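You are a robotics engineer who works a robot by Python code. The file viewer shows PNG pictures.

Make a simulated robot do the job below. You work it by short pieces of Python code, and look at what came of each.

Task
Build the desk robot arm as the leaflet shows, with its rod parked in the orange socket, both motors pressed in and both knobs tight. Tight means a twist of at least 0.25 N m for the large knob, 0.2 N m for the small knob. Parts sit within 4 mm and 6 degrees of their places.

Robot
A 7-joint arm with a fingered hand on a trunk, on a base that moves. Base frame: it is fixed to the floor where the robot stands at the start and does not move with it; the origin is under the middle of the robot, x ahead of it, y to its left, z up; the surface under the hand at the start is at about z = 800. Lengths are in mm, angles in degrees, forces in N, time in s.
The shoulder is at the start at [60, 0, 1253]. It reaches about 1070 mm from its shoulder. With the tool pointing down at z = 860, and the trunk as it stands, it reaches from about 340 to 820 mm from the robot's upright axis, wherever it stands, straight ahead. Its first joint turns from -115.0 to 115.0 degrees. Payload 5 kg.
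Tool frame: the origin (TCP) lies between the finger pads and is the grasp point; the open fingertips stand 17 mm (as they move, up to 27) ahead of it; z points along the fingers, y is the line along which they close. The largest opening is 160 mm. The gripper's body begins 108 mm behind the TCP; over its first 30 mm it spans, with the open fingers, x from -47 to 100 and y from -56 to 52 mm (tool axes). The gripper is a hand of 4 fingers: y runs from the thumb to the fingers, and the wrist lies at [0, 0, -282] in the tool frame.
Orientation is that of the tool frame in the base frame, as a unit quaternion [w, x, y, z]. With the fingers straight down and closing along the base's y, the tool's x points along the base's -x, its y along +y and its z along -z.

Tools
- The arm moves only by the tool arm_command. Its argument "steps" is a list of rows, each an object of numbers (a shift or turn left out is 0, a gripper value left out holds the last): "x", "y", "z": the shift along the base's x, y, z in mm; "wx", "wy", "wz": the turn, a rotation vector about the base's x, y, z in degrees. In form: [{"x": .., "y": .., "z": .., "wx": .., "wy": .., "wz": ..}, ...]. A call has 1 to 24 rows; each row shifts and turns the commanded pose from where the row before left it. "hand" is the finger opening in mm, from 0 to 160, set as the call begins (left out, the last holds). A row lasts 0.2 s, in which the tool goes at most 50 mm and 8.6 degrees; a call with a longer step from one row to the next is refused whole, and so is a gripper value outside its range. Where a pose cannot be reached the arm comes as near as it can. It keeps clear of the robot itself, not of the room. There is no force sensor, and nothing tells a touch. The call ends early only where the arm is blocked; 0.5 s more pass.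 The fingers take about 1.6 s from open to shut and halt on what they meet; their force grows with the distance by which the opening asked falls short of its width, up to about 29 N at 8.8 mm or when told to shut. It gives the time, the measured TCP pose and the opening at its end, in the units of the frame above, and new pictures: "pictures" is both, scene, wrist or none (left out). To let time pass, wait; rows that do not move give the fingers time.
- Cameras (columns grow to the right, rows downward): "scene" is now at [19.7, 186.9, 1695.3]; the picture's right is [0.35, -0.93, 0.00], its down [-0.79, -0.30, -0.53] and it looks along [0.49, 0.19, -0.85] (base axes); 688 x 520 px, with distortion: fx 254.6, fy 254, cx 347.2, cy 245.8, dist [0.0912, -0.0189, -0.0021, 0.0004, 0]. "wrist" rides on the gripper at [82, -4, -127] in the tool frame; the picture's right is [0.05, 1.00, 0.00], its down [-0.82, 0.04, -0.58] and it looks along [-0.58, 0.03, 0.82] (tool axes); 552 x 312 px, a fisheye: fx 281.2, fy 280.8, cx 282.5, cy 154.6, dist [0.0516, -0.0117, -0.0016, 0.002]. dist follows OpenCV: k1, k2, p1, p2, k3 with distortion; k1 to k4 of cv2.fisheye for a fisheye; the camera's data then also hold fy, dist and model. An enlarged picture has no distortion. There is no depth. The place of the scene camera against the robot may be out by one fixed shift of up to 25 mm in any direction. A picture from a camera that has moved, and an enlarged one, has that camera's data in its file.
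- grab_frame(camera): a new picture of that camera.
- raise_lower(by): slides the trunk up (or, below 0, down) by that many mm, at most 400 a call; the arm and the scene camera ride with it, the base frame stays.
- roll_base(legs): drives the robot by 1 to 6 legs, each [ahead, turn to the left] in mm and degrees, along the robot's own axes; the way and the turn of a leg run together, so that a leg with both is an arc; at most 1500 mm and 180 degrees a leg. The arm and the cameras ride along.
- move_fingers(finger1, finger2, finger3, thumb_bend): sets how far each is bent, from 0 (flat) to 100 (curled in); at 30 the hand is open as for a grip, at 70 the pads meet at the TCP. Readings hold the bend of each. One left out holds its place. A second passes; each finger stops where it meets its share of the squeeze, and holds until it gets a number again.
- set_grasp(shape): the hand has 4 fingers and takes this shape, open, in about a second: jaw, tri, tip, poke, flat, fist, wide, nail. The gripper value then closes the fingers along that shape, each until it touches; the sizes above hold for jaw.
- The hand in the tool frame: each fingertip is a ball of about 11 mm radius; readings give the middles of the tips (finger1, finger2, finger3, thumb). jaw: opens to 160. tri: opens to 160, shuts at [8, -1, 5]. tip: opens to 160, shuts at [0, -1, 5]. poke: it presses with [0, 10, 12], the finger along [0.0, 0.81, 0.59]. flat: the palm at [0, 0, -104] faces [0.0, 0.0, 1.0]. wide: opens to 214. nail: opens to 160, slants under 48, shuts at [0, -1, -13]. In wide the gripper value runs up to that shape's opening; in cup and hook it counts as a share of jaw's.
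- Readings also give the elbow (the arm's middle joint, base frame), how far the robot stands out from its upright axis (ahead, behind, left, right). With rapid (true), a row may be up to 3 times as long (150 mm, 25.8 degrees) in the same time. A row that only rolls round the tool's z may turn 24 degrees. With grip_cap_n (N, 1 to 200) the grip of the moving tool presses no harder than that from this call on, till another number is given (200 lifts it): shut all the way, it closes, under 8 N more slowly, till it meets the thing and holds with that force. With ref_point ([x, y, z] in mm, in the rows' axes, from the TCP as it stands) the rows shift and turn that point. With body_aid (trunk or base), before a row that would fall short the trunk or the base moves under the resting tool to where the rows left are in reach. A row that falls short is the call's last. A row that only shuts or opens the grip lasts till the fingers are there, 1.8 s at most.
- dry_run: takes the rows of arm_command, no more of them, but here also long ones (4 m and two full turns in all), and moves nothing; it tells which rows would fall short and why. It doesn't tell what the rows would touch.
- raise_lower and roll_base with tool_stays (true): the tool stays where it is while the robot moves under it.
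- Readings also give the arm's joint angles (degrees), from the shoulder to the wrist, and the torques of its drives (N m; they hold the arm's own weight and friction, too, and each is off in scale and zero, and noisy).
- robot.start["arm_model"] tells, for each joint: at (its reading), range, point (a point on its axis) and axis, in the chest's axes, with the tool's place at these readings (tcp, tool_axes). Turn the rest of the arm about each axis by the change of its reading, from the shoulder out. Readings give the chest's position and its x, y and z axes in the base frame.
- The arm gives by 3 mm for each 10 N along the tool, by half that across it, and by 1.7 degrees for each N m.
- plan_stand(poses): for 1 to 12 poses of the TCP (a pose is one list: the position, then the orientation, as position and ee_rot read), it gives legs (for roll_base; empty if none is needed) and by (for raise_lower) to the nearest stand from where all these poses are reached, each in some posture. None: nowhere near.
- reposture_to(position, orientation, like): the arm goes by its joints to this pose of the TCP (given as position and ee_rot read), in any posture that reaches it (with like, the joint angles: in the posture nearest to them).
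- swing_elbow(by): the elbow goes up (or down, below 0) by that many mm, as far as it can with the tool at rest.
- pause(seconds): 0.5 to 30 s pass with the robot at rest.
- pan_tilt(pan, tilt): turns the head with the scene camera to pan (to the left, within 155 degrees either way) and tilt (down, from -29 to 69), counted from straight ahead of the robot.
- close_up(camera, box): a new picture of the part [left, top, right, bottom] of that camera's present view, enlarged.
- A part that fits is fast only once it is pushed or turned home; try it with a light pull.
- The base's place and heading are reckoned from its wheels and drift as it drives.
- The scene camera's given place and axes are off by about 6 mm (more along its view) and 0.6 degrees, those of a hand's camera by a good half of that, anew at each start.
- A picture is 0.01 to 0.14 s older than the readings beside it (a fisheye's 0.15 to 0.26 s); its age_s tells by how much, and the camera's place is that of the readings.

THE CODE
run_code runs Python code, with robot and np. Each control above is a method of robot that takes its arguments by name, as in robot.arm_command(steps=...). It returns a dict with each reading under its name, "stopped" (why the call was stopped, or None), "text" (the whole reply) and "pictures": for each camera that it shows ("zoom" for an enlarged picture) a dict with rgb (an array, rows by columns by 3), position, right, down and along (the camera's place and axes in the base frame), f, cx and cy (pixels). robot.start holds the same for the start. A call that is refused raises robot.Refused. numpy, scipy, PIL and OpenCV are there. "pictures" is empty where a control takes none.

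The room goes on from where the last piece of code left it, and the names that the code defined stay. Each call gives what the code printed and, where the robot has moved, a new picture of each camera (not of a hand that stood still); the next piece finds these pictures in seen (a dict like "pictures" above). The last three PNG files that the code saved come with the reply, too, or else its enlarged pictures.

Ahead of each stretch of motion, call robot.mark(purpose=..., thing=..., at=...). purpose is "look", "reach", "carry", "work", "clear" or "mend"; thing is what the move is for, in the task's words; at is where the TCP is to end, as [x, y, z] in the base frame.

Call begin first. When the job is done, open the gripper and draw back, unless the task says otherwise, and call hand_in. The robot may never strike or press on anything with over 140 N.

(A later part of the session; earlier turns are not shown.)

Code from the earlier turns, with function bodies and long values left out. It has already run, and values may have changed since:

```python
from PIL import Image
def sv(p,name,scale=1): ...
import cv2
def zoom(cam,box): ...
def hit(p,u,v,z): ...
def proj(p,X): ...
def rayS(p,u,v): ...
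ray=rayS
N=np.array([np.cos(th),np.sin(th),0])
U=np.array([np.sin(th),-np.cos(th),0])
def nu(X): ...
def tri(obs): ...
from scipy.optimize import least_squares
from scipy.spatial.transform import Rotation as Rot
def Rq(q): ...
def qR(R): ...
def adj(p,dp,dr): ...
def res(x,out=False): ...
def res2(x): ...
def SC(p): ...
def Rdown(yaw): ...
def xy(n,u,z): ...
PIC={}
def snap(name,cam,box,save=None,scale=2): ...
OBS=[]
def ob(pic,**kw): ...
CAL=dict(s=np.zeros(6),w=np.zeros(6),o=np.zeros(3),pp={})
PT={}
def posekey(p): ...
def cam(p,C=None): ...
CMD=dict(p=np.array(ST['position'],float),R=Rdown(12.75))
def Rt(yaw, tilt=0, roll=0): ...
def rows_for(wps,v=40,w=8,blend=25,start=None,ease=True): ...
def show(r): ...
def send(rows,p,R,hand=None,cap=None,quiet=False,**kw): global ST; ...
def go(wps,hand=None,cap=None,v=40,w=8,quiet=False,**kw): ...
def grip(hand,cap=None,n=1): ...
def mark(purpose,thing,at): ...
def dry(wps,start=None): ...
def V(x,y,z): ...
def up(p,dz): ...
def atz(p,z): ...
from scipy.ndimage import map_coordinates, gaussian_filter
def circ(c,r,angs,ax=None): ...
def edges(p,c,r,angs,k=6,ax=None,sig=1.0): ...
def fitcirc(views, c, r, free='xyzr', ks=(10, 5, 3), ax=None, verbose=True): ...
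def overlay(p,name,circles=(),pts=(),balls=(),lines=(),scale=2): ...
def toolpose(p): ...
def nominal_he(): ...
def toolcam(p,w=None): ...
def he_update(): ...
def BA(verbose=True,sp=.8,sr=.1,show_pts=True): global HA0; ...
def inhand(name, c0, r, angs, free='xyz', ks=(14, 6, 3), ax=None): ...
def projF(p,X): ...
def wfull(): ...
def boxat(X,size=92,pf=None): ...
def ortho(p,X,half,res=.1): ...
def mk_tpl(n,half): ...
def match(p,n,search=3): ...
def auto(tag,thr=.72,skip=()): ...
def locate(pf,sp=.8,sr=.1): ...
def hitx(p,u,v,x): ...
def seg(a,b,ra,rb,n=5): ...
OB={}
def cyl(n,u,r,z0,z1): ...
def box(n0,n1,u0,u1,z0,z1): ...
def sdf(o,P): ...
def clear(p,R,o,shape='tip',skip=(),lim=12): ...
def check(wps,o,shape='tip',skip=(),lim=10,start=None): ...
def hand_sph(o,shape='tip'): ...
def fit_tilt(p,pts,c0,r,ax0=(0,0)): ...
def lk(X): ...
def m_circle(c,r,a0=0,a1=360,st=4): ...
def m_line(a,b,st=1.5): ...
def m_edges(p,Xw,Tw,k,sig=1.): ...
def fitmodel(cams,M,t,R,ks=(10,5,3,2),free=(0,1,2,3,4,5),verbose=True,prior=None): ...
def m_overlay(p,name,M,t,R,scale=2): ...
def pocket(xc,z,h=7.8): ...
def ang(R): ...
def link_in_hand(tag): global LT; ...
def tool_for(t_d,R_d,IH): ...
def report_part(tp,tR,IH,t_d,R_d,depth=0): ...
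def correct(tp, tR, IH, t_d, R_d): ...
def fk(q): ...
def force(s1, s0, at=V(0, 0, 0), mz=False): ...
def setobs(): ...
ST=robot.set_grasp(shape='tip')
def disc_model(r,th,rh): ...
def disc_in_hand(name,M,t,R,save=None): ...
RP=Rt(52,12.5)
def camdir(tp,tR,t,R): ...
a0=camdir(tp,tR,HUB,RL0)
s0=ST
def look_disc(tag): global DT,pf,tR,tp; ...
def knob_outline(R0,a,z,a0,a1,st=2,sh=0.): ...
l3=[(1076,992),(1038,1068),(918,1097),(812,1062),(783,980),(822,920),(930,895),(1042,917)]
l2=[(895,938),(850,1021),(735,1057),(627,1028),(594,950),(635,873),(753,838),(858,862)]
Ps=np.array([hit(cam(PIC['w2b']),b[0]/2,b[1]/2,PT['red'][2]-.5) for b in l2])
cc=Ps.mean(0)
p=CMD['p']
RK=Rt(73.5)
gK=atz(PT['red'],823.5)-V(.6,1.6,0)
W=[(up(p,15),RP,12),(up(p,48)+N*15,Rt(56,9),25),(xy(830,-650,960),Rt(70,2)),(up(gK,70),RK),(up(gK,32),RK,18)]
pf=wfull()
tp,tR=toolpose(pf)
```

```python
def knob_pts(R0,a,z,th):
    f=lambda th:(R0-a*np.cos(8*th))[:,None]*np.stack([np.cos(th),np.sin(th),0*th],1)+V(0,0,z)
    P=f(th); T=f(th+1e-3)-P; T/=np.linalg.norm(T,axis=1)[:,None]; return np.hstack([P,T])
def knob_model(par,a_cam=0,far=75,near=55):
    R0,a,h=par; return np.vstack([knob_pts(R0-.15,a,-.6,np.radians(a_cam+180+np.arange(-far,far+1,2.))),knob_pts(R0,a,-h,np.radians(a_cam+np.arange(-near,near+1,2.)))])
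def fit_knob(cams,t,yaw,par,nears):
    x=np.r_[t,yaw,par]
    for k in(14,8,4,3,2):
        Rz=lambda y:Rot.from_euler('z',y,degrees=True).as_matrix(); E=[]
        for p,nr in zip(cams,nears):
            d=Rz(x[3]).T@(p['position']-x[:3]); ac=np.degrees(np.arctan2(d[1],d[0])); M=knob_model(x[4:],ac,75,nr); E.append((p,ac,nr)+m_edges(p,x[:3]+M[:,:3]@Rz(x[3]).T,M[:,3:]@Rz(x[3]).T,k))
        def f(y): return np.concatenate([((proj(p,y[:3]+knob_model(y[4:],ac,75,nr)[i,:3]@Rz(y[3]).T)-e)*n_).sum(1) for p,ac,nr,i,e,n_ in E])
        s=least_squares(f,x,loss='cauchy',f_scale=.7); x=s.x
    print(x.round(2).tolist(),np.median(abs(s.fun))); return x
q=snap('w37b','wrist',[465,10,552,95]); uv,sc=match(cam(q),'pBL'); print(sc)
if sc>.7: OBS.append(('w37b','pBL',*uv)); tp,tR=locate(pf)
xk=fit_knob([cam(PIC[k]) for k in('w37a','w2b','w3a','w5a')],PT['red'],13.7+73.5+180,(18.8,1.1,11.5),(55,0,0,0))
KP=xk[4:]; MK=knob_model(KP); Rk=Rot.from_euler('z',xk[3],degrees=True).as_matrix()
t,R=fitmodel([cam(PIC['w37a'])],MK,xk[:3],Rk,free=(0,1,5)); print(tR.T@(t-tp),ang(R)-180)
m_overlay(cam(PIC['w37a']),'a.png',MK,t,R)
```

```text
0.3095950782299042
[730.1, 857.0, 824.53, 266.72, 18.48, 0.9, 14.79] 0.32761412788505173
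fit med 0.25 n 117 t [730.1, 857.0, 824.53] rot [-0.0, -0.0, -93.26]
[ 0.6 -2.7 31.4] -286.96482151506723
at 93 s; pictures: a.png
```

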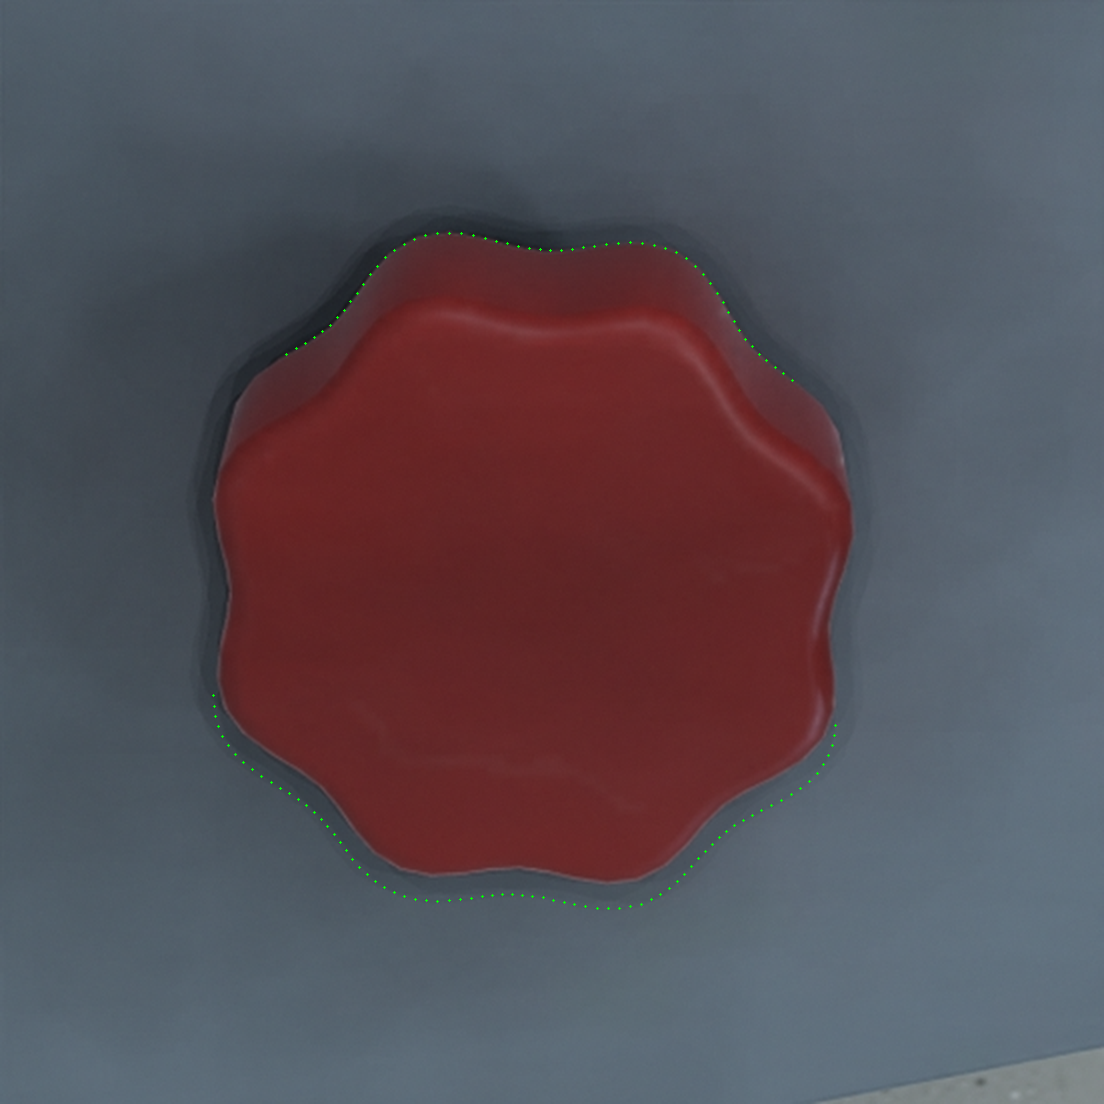

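```python
def colour(p,kind):
    q=dict(p); a=p['rgb'].astype(float); s=a.sum(2,keepdims=True)+20
    ch={'red':a[...,0:1]-(a[...,1:2]+a[...,2:3])/2,'yellow':(a[...,0:1]+a[...,1:2])/2-a[...,2:3],'blue':a[...,2:3]-a[...,0:1]}[kind]
    q['_g']=gaussian_filter(np.repeat(ch/s*200,3,2),(1,1,0)); return q
def fit_knob1(p,t,yaw,par,far=85,nr=55):
    x=np.r_[t[:2],yaw,par]; Rz=lambda y:Rot.from_euler('z',y,degrees=True).as_matrix()
    for k in(18,8,4,3):
        c_=V(x[0],x[1],t[2]); d=Rz(x[2]).T@(p['position']-c_); ac=np.degrees(np.arctan2(d[1],d[0])); M=knob_model(x[3:],ac,far,nr); i,e,n_=m_edges(p,c_+M[:,:3]@Rz(x[2]).T,M[:,3:]@Rz(x[2]).T,k)
        s=least_squares(lambda y:((proj(p,V(y[0],y[1],t[2])+knob_model(y[3:],ac,far,nr)[i,:3]@Rz(y[2]).T)-e)*n_).sum(1),x,loss='cauchy',f_scale=.7); x=s.x
    print(x.round(2).tolist(),np.median(abs(s.fun))); return V(x[0],x[1],t[2]),Rz(x[2]),x[3:]
p37=colour(cam(PIC['w37a']),'red'); t,R,KP=fit_knob1(p37,V(730,858,824.5),266.7,(18.3,.95,11))
for k in('w2b','w3a','w5a'): fitmodel([colour(cam(PIC[k]),'red')],knob_model(KP,-73,75,0),atz(PT['red'],824.5),R,free=(0,1))
MK=knob_model(KP); m_overlay(p37,'a.png',MK,t,R); print(tR.T@(t-tp),ang(R)+180); sv(PIC['w37b'],'b.png',2)
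```

```text
[730.01, 855.35, 266.81, 18.14, 0.88, 10.97] 0.18805711048758994
fit med 0.17 n 71 t [729.9, 857.37, 824.5] rot [-0.0, -0.0, -93.19]
fit med 0.19 n 65 t [731.39, 858.33, 824.5] rot [-0.0, -0.0, -93.19]
fit med 0.14 n 76 t [730.62, 856.94, 824.5] rot [-0.0, -0.0, -93.19]
[ 2.3 -2.7 31.4] 73.1050168157986
at 93 s; pictures: a.png, b.png
```

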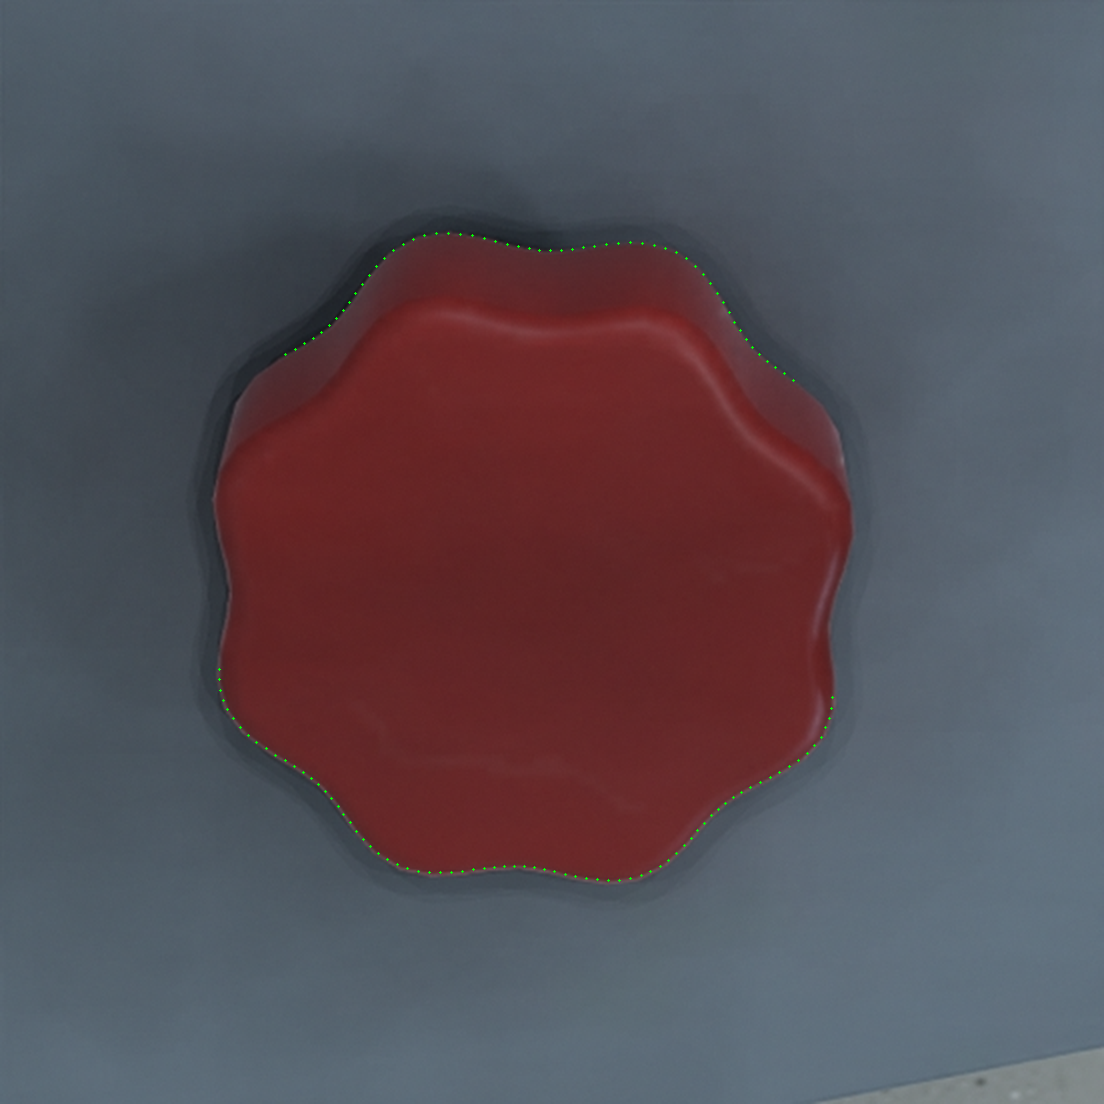

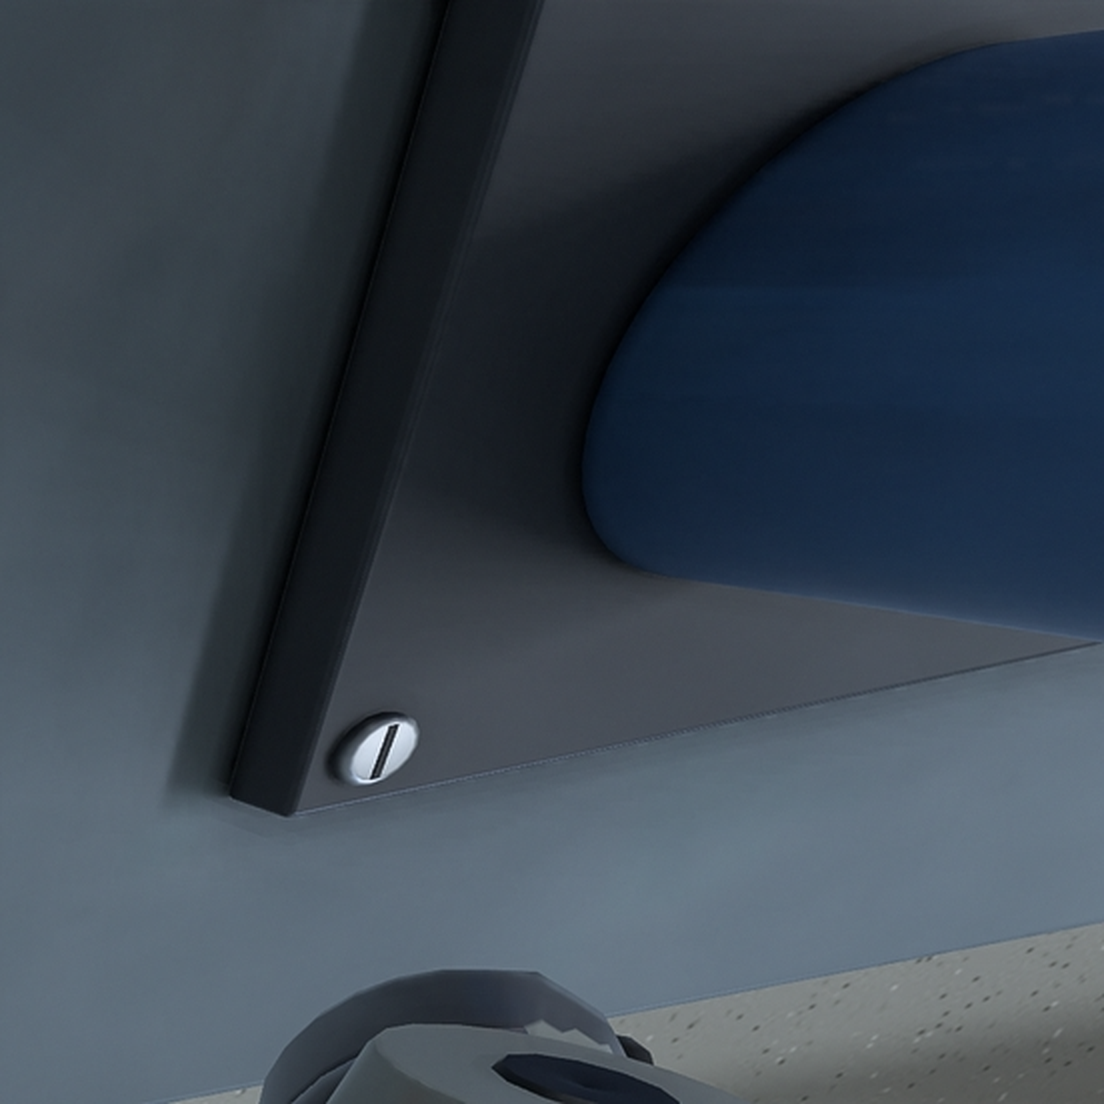

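```python
RK=Rt(73.1); p=CMD['p']+tR@V(2.1,-2.5,32.6)
r=go([(up(p,14),RK,12),(p,RK,6)],hand=48)
def knob_in_hand(name,t,R,kind='red',save=None,free=(0,1,2,3,4,5),M=None):
    M=MK if M is None else M
    c=colour(toolcam(PIC[name]),kind); t,R=fitmodel([c],M,t,R,ks=(18,8,4,3),free=free,verbose=False)
    print('knob in tool',t.round(2).tolist(),'rot',np.degrees(Rot.from_matrix(R@np.diag([1,-1,-1.])).as_rotvec()).round(1).tolist())
    if save: m_overlay(c,save,M,t,R)
    return t,R
MK=knob_model(KP,0,62,50); FL=np.diag([1,-1,-1.])
snap('w38a','wrist',[215,75,340,200]); KT=knob_in_hand('w38a',V(0,0,-1.3),FL,save='a.png',free=(0,1,2,5))
```

```text
t 94.2 stop None pos [729.7, 853.0, 822.7] nu [ 910.96 -655.91] err [-0.74  0.54 -0.21] rot err [-0.24  0.09 -0.29] open 46.6
  tips [[29.8, 124.7, -15.2], [-0.5, 33.5, 6.1], [-29.7, 121.9, -12.6], [0.0, -37.1, 3.9]] 
  q [-29.7, 80.3, 2.4, 41.7, -21.7, 68.3, -150.9] tq [0.37, -33.35, 1.03, -8.81, 0.11, -0.04, 0.04] chest z 1252.7
knob in tool [0.04, 1.2, -6.99] rot [0.0, 0.0, -0.1]
at 94 s; pictures: scene, wrist, a.png
```

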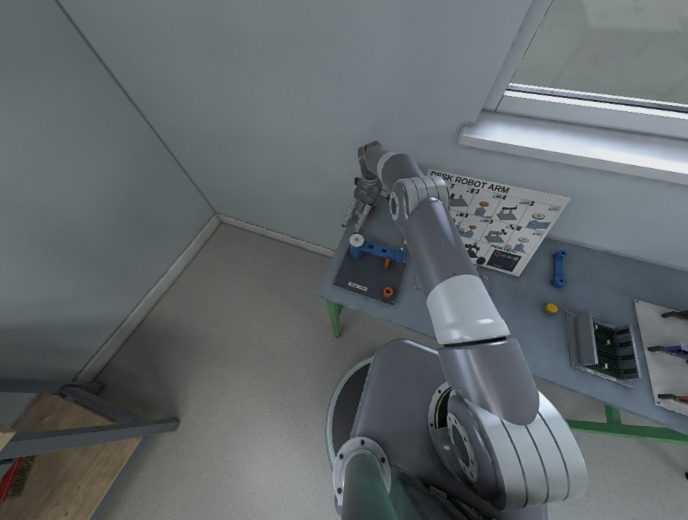

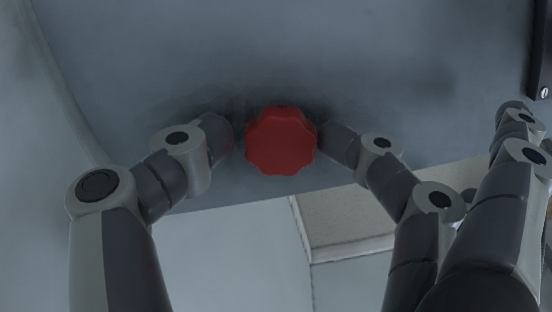

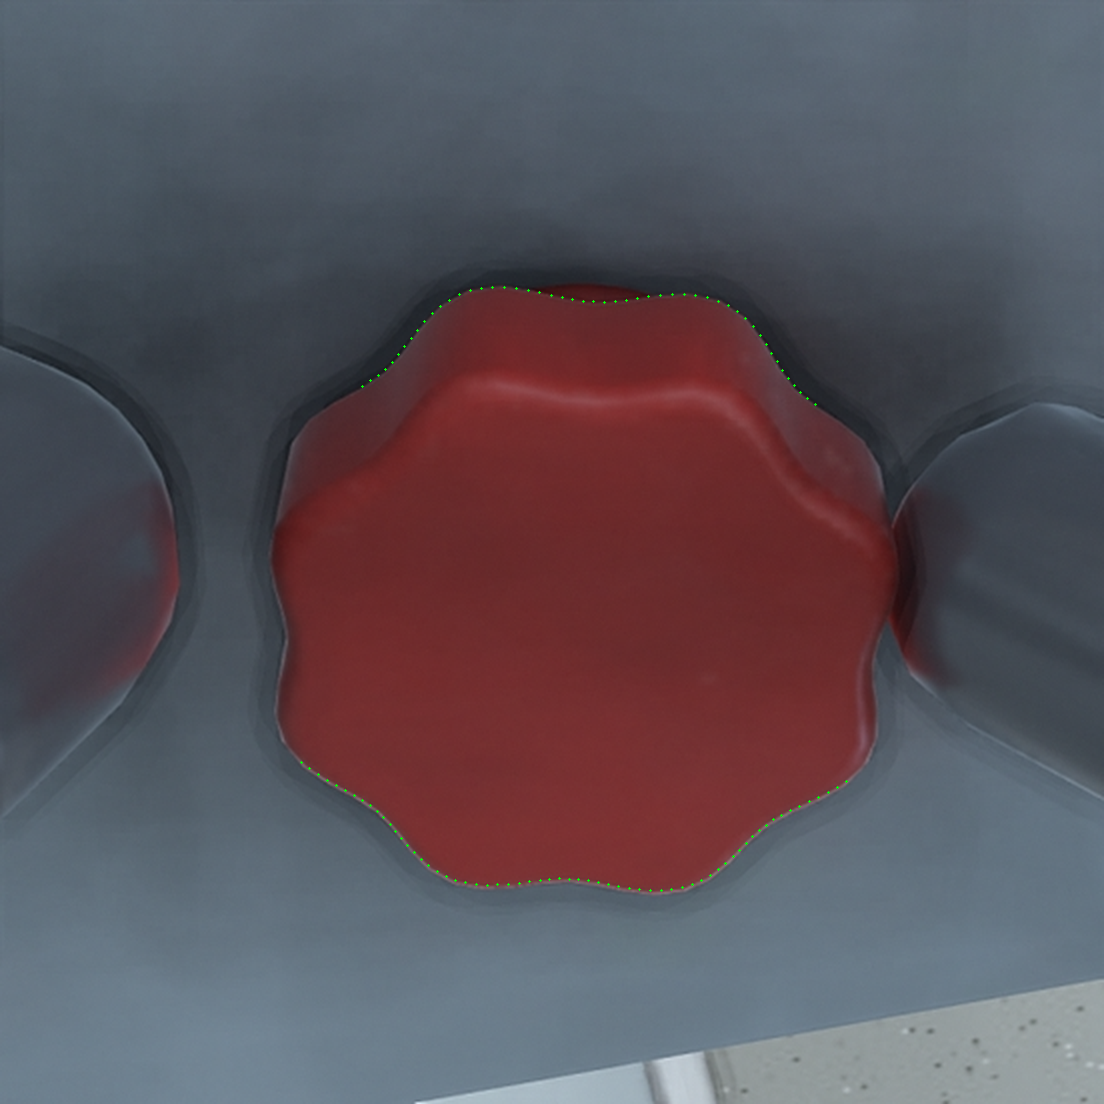

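```python
pf38=wfull(); q=snap('w38b','wrist',[490,50,552,130],'b.png')
ob('w37b',pBL=(384,752)); locate(pf); tp37,tR37=toolpose(pf); tp38,tR38=toolpose(pf38); print(tp37,tp38)
for nm,tpp,tRR in(('w37a',tp37,tR37),('w38a',tp38,tR38)):
  for z in(824.5,827,830):
    t_,R_,kp=fit_knob1(colour(cam(PIC[nm]),'red'),V(730,856,z),266.7,(18.1,.88,11),far=112,nr=55); print('   ',nm,z,tRR.T@(t_-tpp))
```

```text
locate [-7.39, -0.41, 2.33, -0.02, 0.07, 0.01] rms 0.14 tool [720.1 857.5 858.2] tool-cmd [-10.4   5.   35.3] rot [-0.28, 0.14, 0.41]
[720.1 857.5 858.2] [731.1 853.4 823.2]
[728.35, 855.34, 271.11, 18.69, 0.08, 8.51] 0.5316859266968986
    w37a 824.5 [ 1.6 -8.4 33.7]
[728.39, 853.84, 271.01, 18.7, 0.08, 6.8] 0.5367750215845193
    w37a 827 [ 3.1 -8.6 31.2]
[727.93, 853.83, 267.32, 20.38, -0.19, -4.25] 0.3958630648733692
    w37a 830 [ 3.1 -8.1 28.2]
[729.97, 857.28, 266.68, 18.92, 0.92, 11.91] 0.24533956700698556
    w38a 824.5 [-3.8  1.4 -1.3]
[729.94, 855.6, 266.68, 18.54, 0.9, 11.67] 0.24427160917483387
    w38a 827 [-2.1  1.3 -3.8]
[729.9, 853.6, 266.67, 18.07, 0.88, 11.38] 0.2423956791041476
    w38a 830 [-0.1  1.2 -6.8]
at 94 s; pictures: b.png
```

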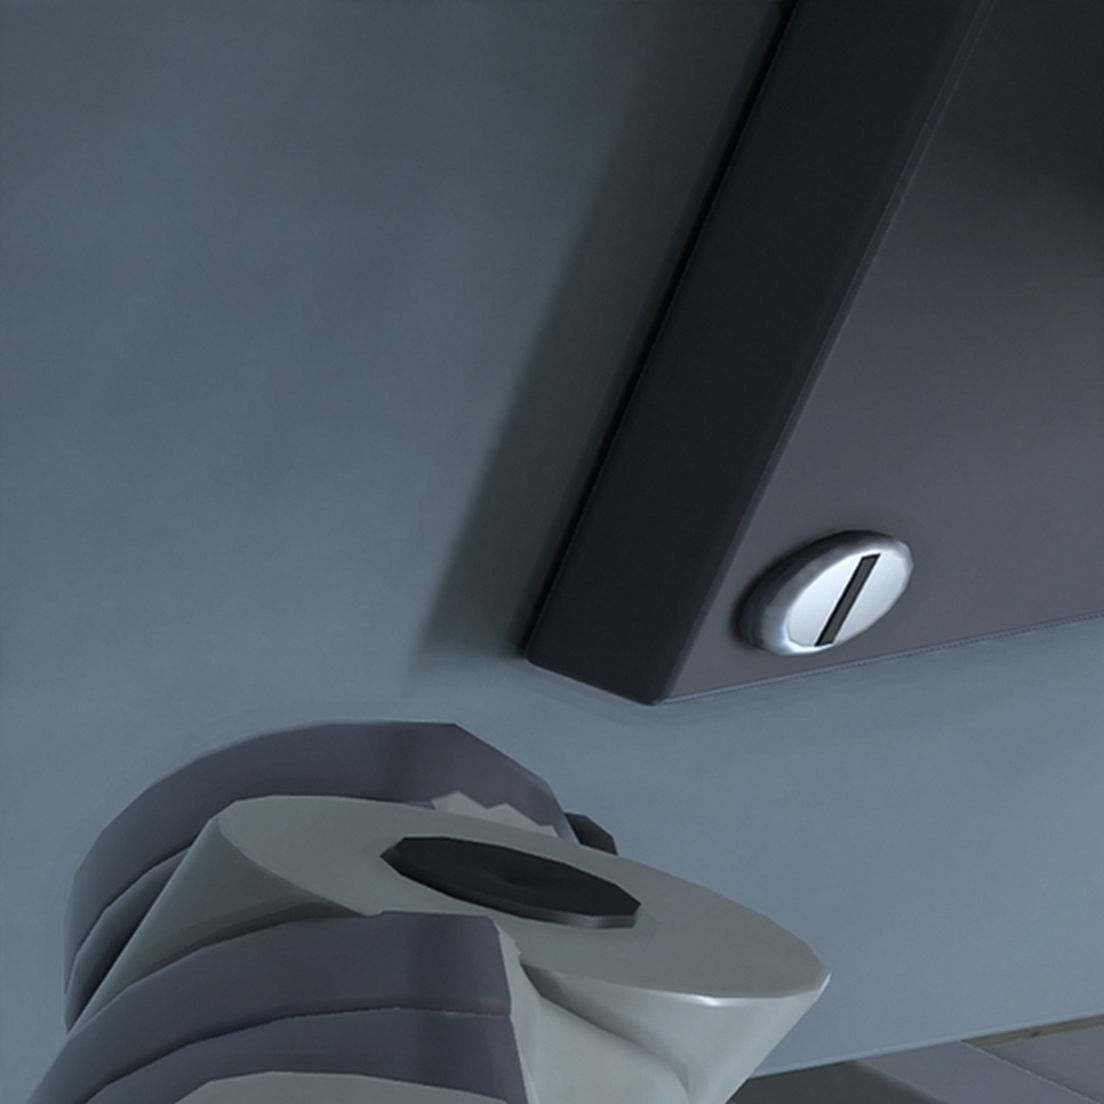

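```python
ob('w38b',pBL=(848,600))
for nm in('w37b','w38b'):
    c0=cam(PIC[nm],dict(CAL,pp={})); o=[o for o in OBS if o[0]==nm][0]
    X=hit(c0,o[2],o[3],PT['pBL'][2]); d=ray(c0,o[2],o[3])[1]; print(nm,X-PT['pBL'],d,PIC[nm]['age_s'],PIC[nm]['position'],PIC[nm]['st']['position'])
c0=cam(PIC['w38b'],dict(CAL,pp={})); print(nu(hit(c0,652/2,704/2,812)),nu(hit(c0,526/2,657/2,802)))
c0=cam(PIC['w37b'],dict(CAL,pp={})); print(nu(hit(c0,289/2,815/2,812)),nu(hit(c0,231/2,797/2,802)))
c0=cam(PIC['w15c']); print(nu(hit(c0,553/2,583/2,812)))
```

```text
w37b [10.  -0.2  0. ] [-0.7  0.2 -0.7] 0.196 [727.6 776.4 983.3] [728.1, 857.5, 855.8]
w38b [ 2.1 -0.   0. ] [-0.8  0.2 -0.6] 0.2 [730.4 771.8 950.5] [729.7, 853.0, 822.7]
[ 742.9 -672.1  812. ] [ 742.  -672.7  802. ]
[ 749.7 -669.9  812. ] [ 748.5 -671.   802. ]
[ 740.2 -673.1  812. ]
at 94 s; pictures: none, as the robot has not moved
```

```python
CAL['pp'].pop(posekey(pf),None); OBS[:]=[o for o in OBS if o[0]!='w37b']
q=snap('s38a','scene',[335,185,395,235]); 
tp,tR=locate(pf38)
for nm in('w2b','w3a','w4a','w5a'):
    p_=colour(cam(PIC[nm]),'red'); fit_knob1(p_,V(730.5,857.5,824.5),266.7,(18.9,.9,11.9),far=100,nr=50)
cq=cam(q); ft=[tp+tR@np.array(t_) for t_ in ST['fingertips']]
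overlay(cq,'a.png',[(V(729.9,857.4,824.5),19.8)],pts=[tp+tR@V(0,y,z) for y,z in((33.5,6),(54,-12),(66,-53),(40,-104))]+[tp+tR@V(x,y,z) for x in(30,-30) for y,z in((123,-14),(40,-104))])
```

```text
locate [-0.76, -0.3, 0.94, -0.01, 0.04, 0.01] rms 0.06 tool [730.3 853.1 824.1] tool-cmd [-0.1  0.6  1.2] rot [-0.24, 0.07, -0.12]
[729.13, 856.97, 266.85, 18.87, 0.86, 15.97] 0.225173947245179
[730.51, 857.85, 266.69, 18.95, 0.84, 17.03] 0.25542059302756864
[730.26, 857.84, 266.74, 18.99, 0.87, 16.88] 0.24552280169986668
[729.75, 856.67, 266.78, 18.85, 0.78, 16.95] 0.20848793343220504
at 94 s; pictures: a.png
```

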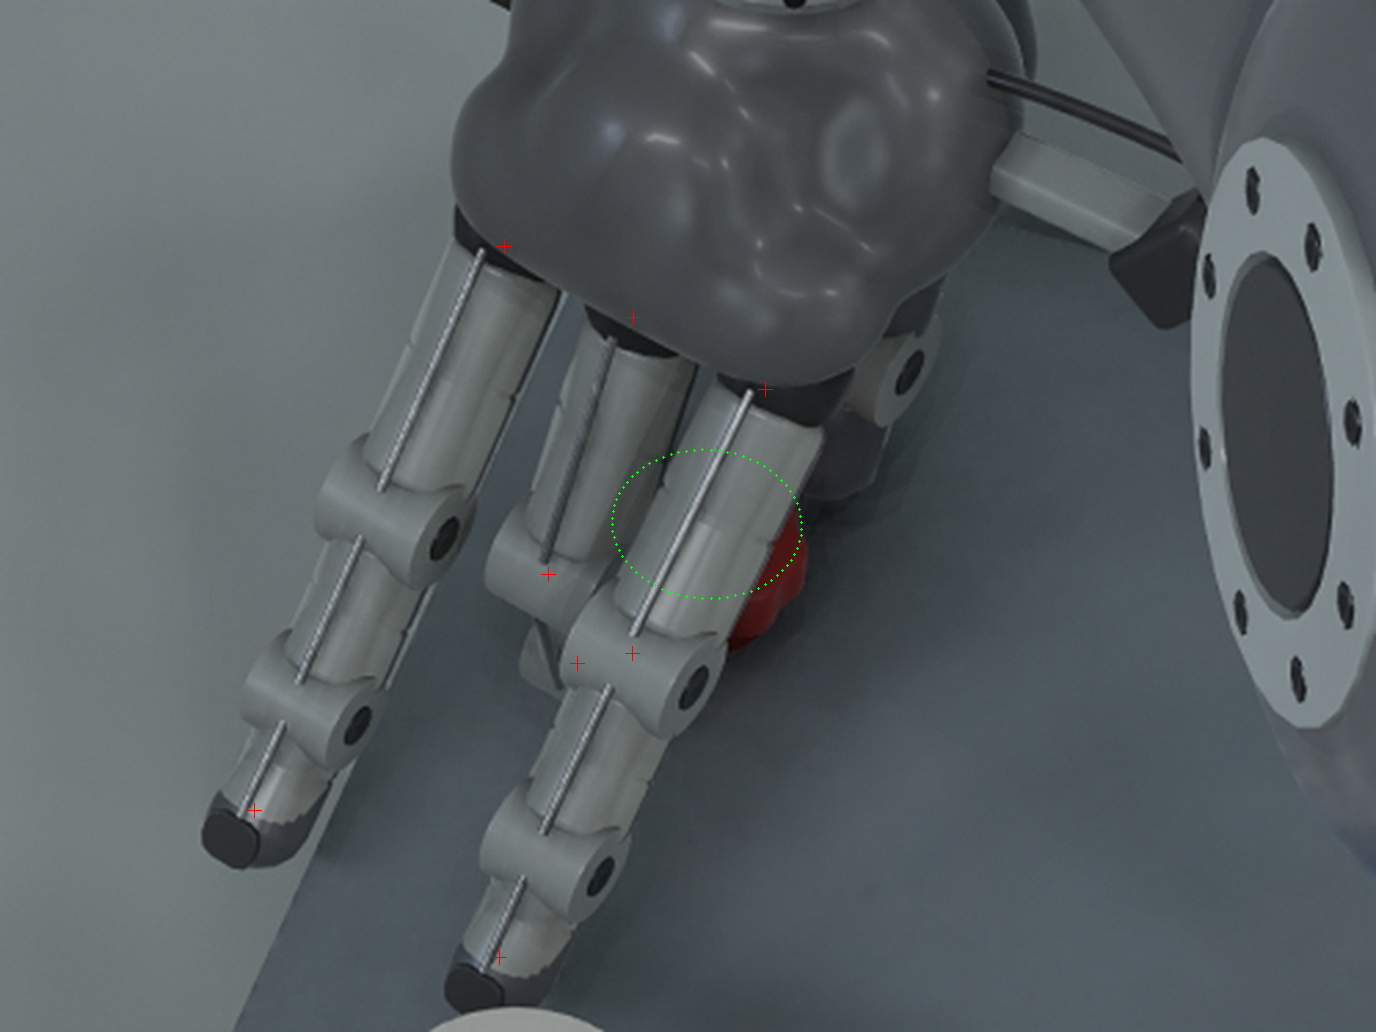

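```python
def go(wps,hand=None,cap=None,v=40,w=8,quiet=False,rest=0,pre=0,**kw):
    rows,p,R=rows_for(wps,v,w); return send([dict(x=0.)]*pre+rows+[dict(x=0.)]*rest,p,R,hand,cap,quiet,**kw)
KP=np.array([18.92,.92,11.9]); MK=knob_model(KP,0,62,50)
r=go([(CMD['p']+RK@V(-3.7,1.2,0),RK,2.5)],quiet=True)
r=grip(0,cap=16,n=3)
snap('w39a','wrist',[215,75,340,200]); KT=knob_in_hand('w39a',V(0,0,-1.3),FL,save='a.png',free=(0,1,2,5))
mark('carry','large red knob',atz(PT['post'],946))
p=CMD['p']; r=go([(up(p,6),RK,4),(up(p,30),RK,12)],rest=1)
snap('w40a','wrist',[215,75,340,200]); KT=knob_in_hand('w40a',*KT,save='b.png',free=(0,1,2,5)); knob_in_hand('w40a',*KT)
```

```text
t 96.8 stop None pos [729.7, 857.7, 822.1] nu [ 912.08 -660.48] err [ 0.25  1.48 -0.81] rot err [-0.25 -0.07 -0.29] open 33.6
  tips [[29.6, 102.0, 0.7], [0.3, 27.2, 6.5], [-30.0, 103.8, 1.0], [-0.1, -29.0, 3.6]] 
  q [-30.1, 80.7, 2.4, 41.0, -21.8, 68.7, -150.8] tq [-0.03, -33.04, 1.03, -9.06, 0.08, 0.01, -0.01] chest z 1252.7
knob in tool [-0.18, 0.09, -3.31] rot [0.0, 0.0, -0.1]
t 98.0 stop None pos [729.4, 856.6, 853.6] nu [ 911.52 -659.48] err [-0.05  0.38  0.69] rot err [-0.08 -0.08 -0.29] open 33.6
  tips [[29.7, 94.9, 4.5], [0.3, 27.2, 6.5], [-30.8, 93.6, 3.9], [-0.1, -29.0, 3.6]] 
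  q [-30.0, 76.8, 2.5, 44.0, -22.1, 69.7, -151.0] tq [-0.6, -32.25, 1.04, -9.36, -0.06, 0.07, -0.07] chest z 1252.7
knob in tool [-0.34, 0.07, -3.1] rot [0.0, 0.0, -0.2]
knob in tool [-0.37, 0.21, -2.9] rot [0.9, -0.6, 0.2]
at 98 s; pictures: scene, wrist, a.png, b.png
```

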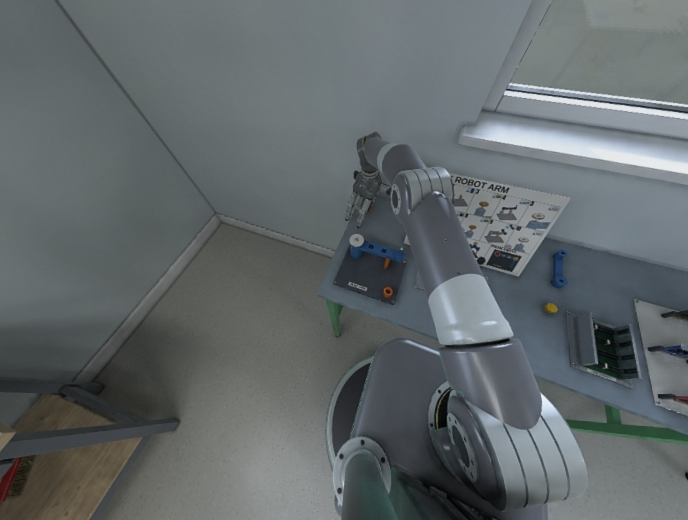

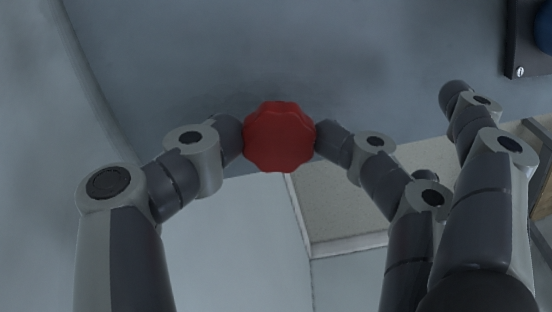

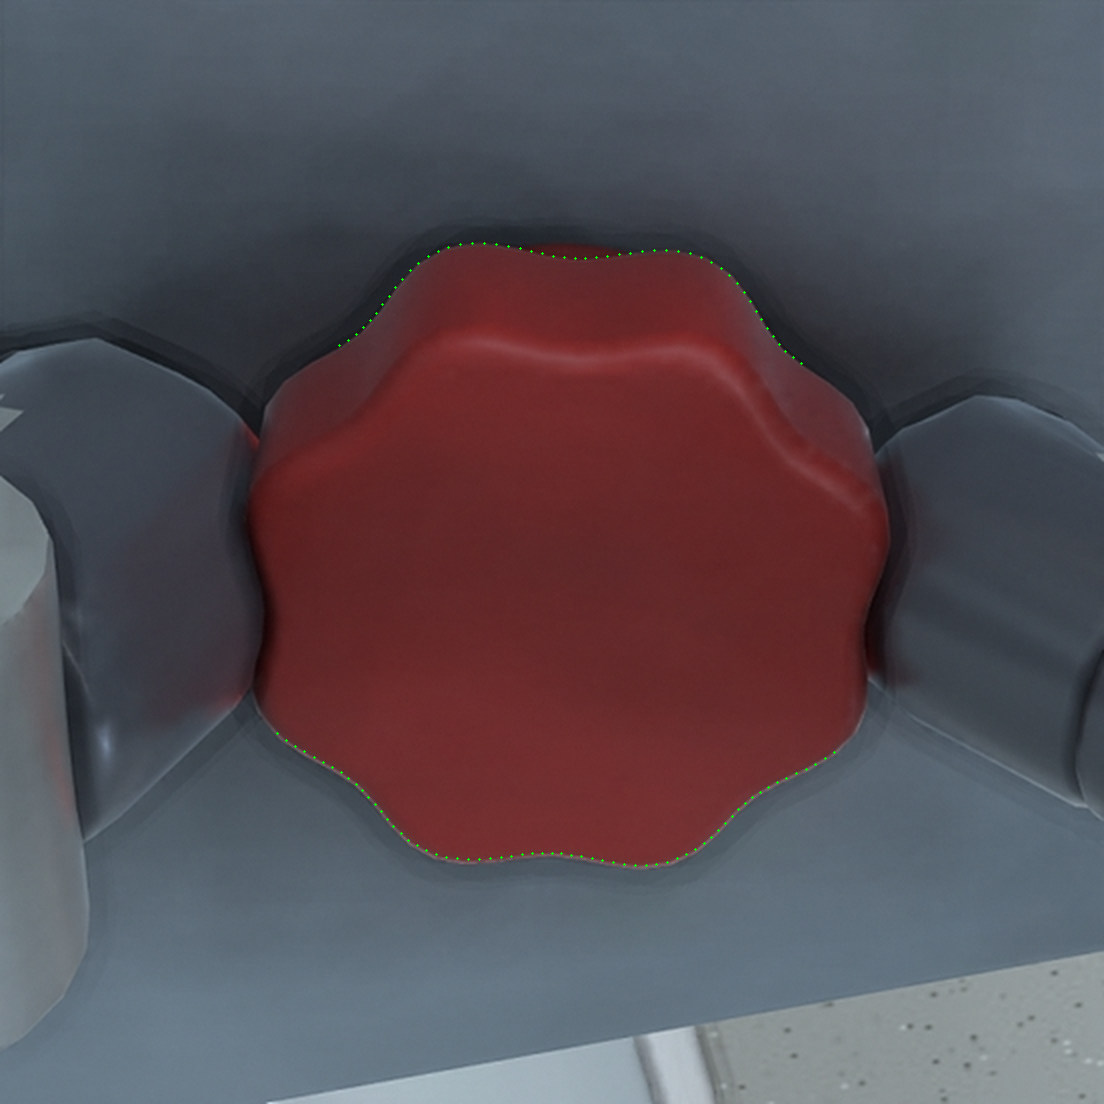

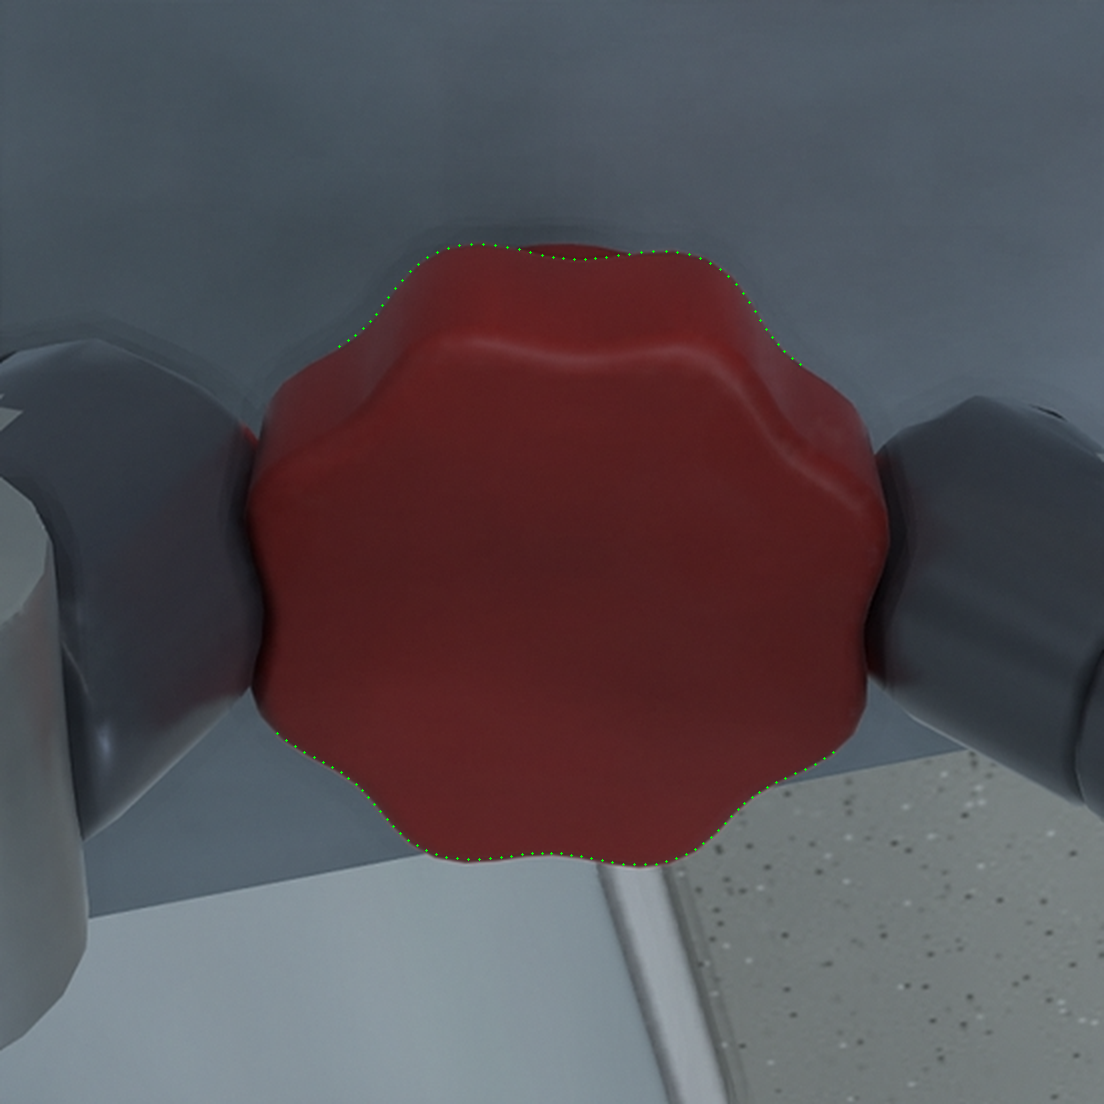

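```python
pf=wfull(); sv(pf,'w.png',2)
ps=robot.grab_frame(camera='scene')['pictures']['scene']; sv(ps,'s.png',2)
```

```text
at 98 s; pictures: w.png, s.png
```

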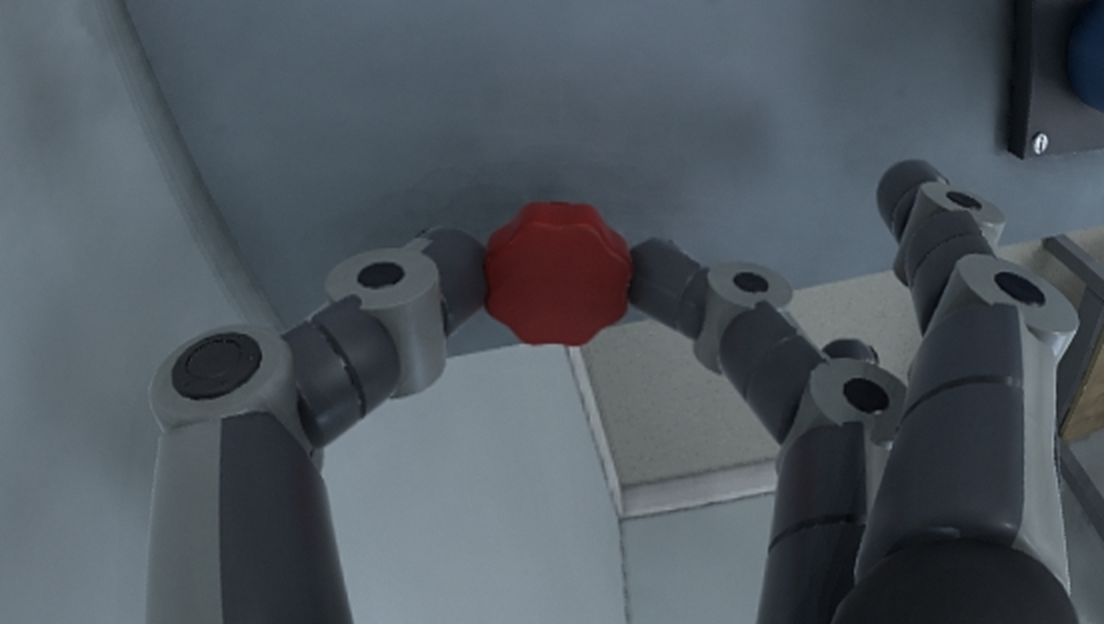

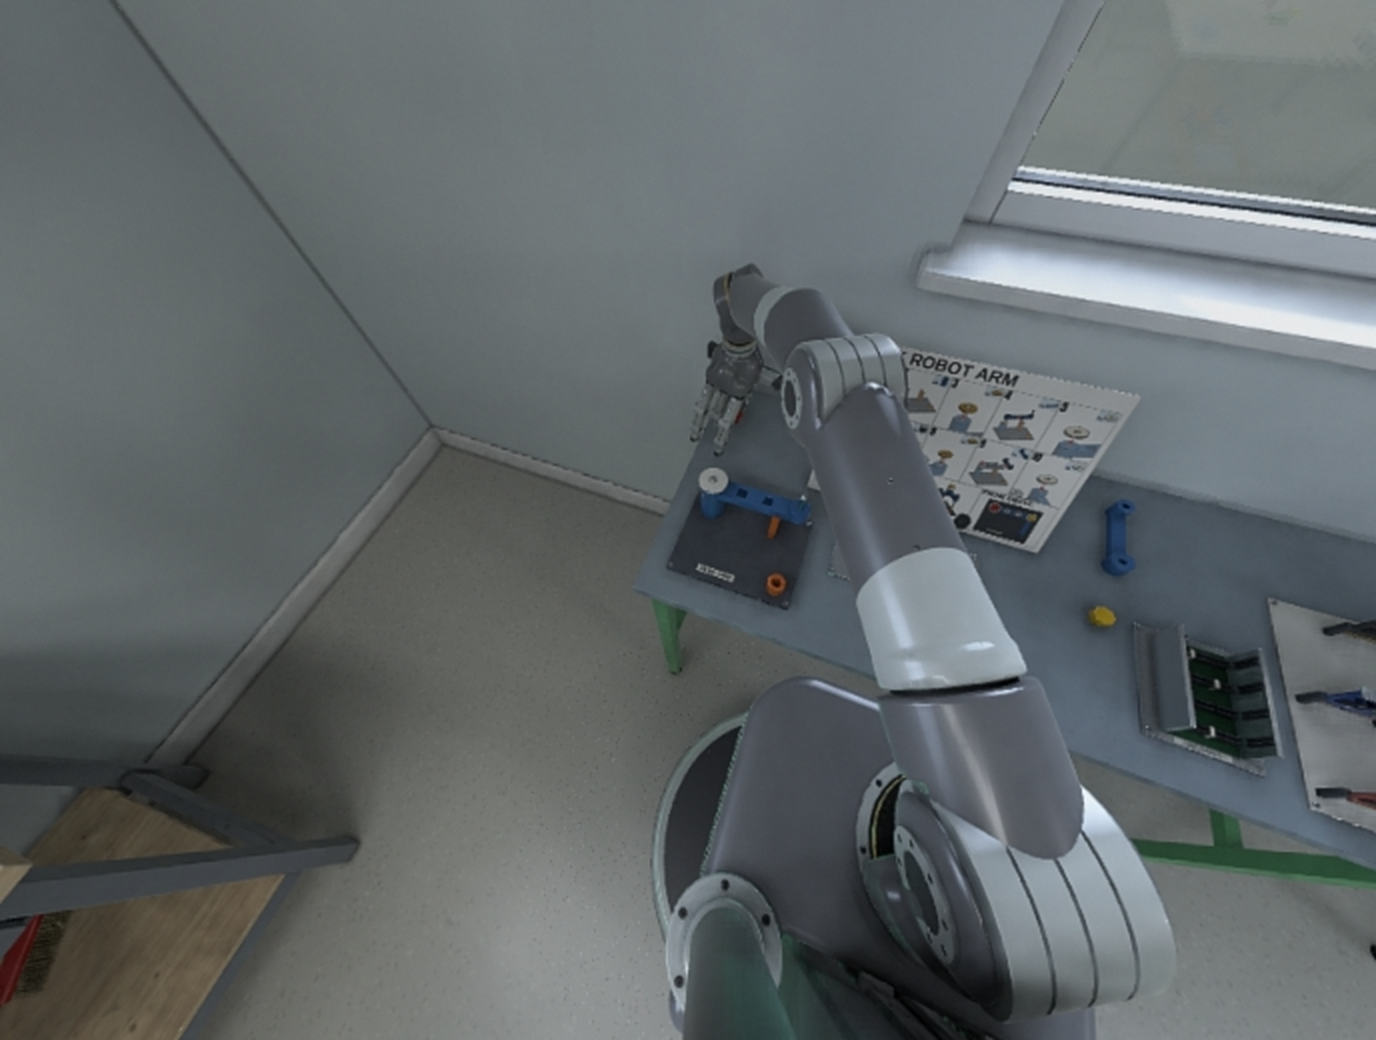

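```python
OB.pop('red',None)
for j in robot.start['arm_model']['joints'] if isinstance(robot.start['arm_model'],dict) and 'joints' in robot.start['arm_model'] else []: print(j)
print(robot.start['arm_model'] if 'joints' not in robot.start['arm_model'] else '')
POST=PT['post'].copy()
RKP=Rt(86)
tgt=atz(POST,957.5)-V(.6,1.6,0)-RKP@V(KT[0][0],KT[0][1],0)
p0=CMD['p']
wps=[(atz(p0+(tgt-p0)*.08,915),Rt(75)),(atz(p0+(tgt-p0)*.3,962),Rt(78)),(atz(p0+(tgt-p0)*.88,966),RKP),(tgt,RKP,12)]
check(wps,33.6,'tip',lim=25)
dry(wps)
print(tgt)
```

```text
{'at': [-15.68, 15.31, -31.51, 111.91, -7.96, 64.84, -128.07], 'range': [[-112.0, 112.0], [-18.0, 155.0], [-147.0, 147.0], [2.0, 147.0], [-164.0, 164.0], [-164.0, 164.0], [-172.0, 172.0]], 'point': [[59.9, -0.1, -99.9], [59.9, -0.1, 0.1], [89.4, 8.2, 112.0], [195.1, 16.4, 364.3], [315.2, -21.3, 324.8], [521.2, -98.0, 172.8], [521.2, -98.0, 102.8]], 'axis': [[0.0, 0.0001, -1.0], [-0.2703, 0.9628, 0.0], [0.2541, 0.0713, 0.9645], [0.2549, 0.9571, -0.1379], [0.7707, -0.2872, -0.5688], [0.5341, 0.6817, -0.4999], [0.0004, 0.0001, -1.0]], 'slides': [False, False, False, False, False, False, False], 'tcp': [521.3, -98.0, -108.9], 'tool_axes': [[-1.0, 0.0, -0.0004], [0.0, 1.0, 0.0001], [0.0004, 0.0001, -1.0]]}
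clearance {('f1', 'post'): (20.5, [805.0, -646.0, 963.0]), ('f2', 'post'): (19.1, [711.0, -634.0, 961.0]), ('thumb', 'disc1'): (21.6, [700.0, -632.0, 958.0]), ('f2', 'disc1'): (21.6, [700.0, -632.0, 958.0]), ('thumb', 'post'): (21.8, [700.0, -632.0, 958.0])}
every row is in reach
fingertips at the last pose, as now bent (base frame): [[441.0, 736.0, 953.0], [503.0, 777.0, 951.0], [432.0, 795.0, 953.0], [559.0, 786.0, 953.0]]
[530.1 780.  957.5]
at 98 s; pictures: scene, wrist
```

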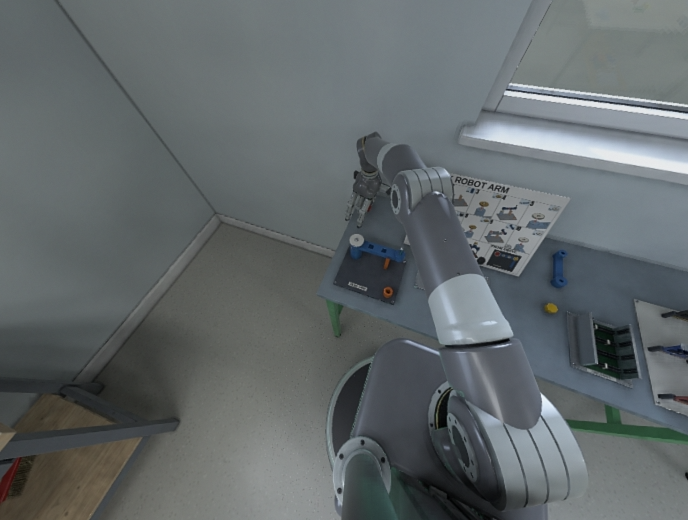

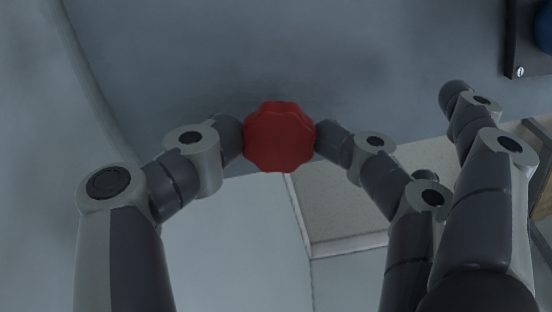

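```python
mark('carry','large red knob',atz(POST,946))
go(wps,v=32,rest=2)
pf=wfull(); sv(pf,'w.png',2)
snap('k3','wrist',[215,75,340,200])
KT3=knob_in_hand('k3',*KT,save='k3.png')
snap('k3b','wrist',boxat(atz(POST,925),130,pf),'k3b.png')
S0=dict(ST)
```

```text
t 100.8 stop None pos [528.6, 781.5, 957.1] nu [ 698.65 -634.07] err [-1.46  1.49 -0.4 ] rot err [ 0.13  0.34 -0.13] open 33.6
  tips [[29.7, 94.9, 4.5], [0.3, 27.2, 6.5], [-30.8, 93.6, 3.9], [-0.1, -29.0, 3.6]] 
  q [-34.8, 40.0, 6.0, 102.1, -17.3, 44.5, -144.6] tq [0.47, -23.53, 1.54, -7.35, -0.04, 0.09, -0.05] chest z 1253.2
knob in tool [-0.42, 0.12, -3.04] rot [0.4, -0.6, -0.0]
at 101 s; pictures: scene, wrist, w.png, k3.png, k3b.png
```

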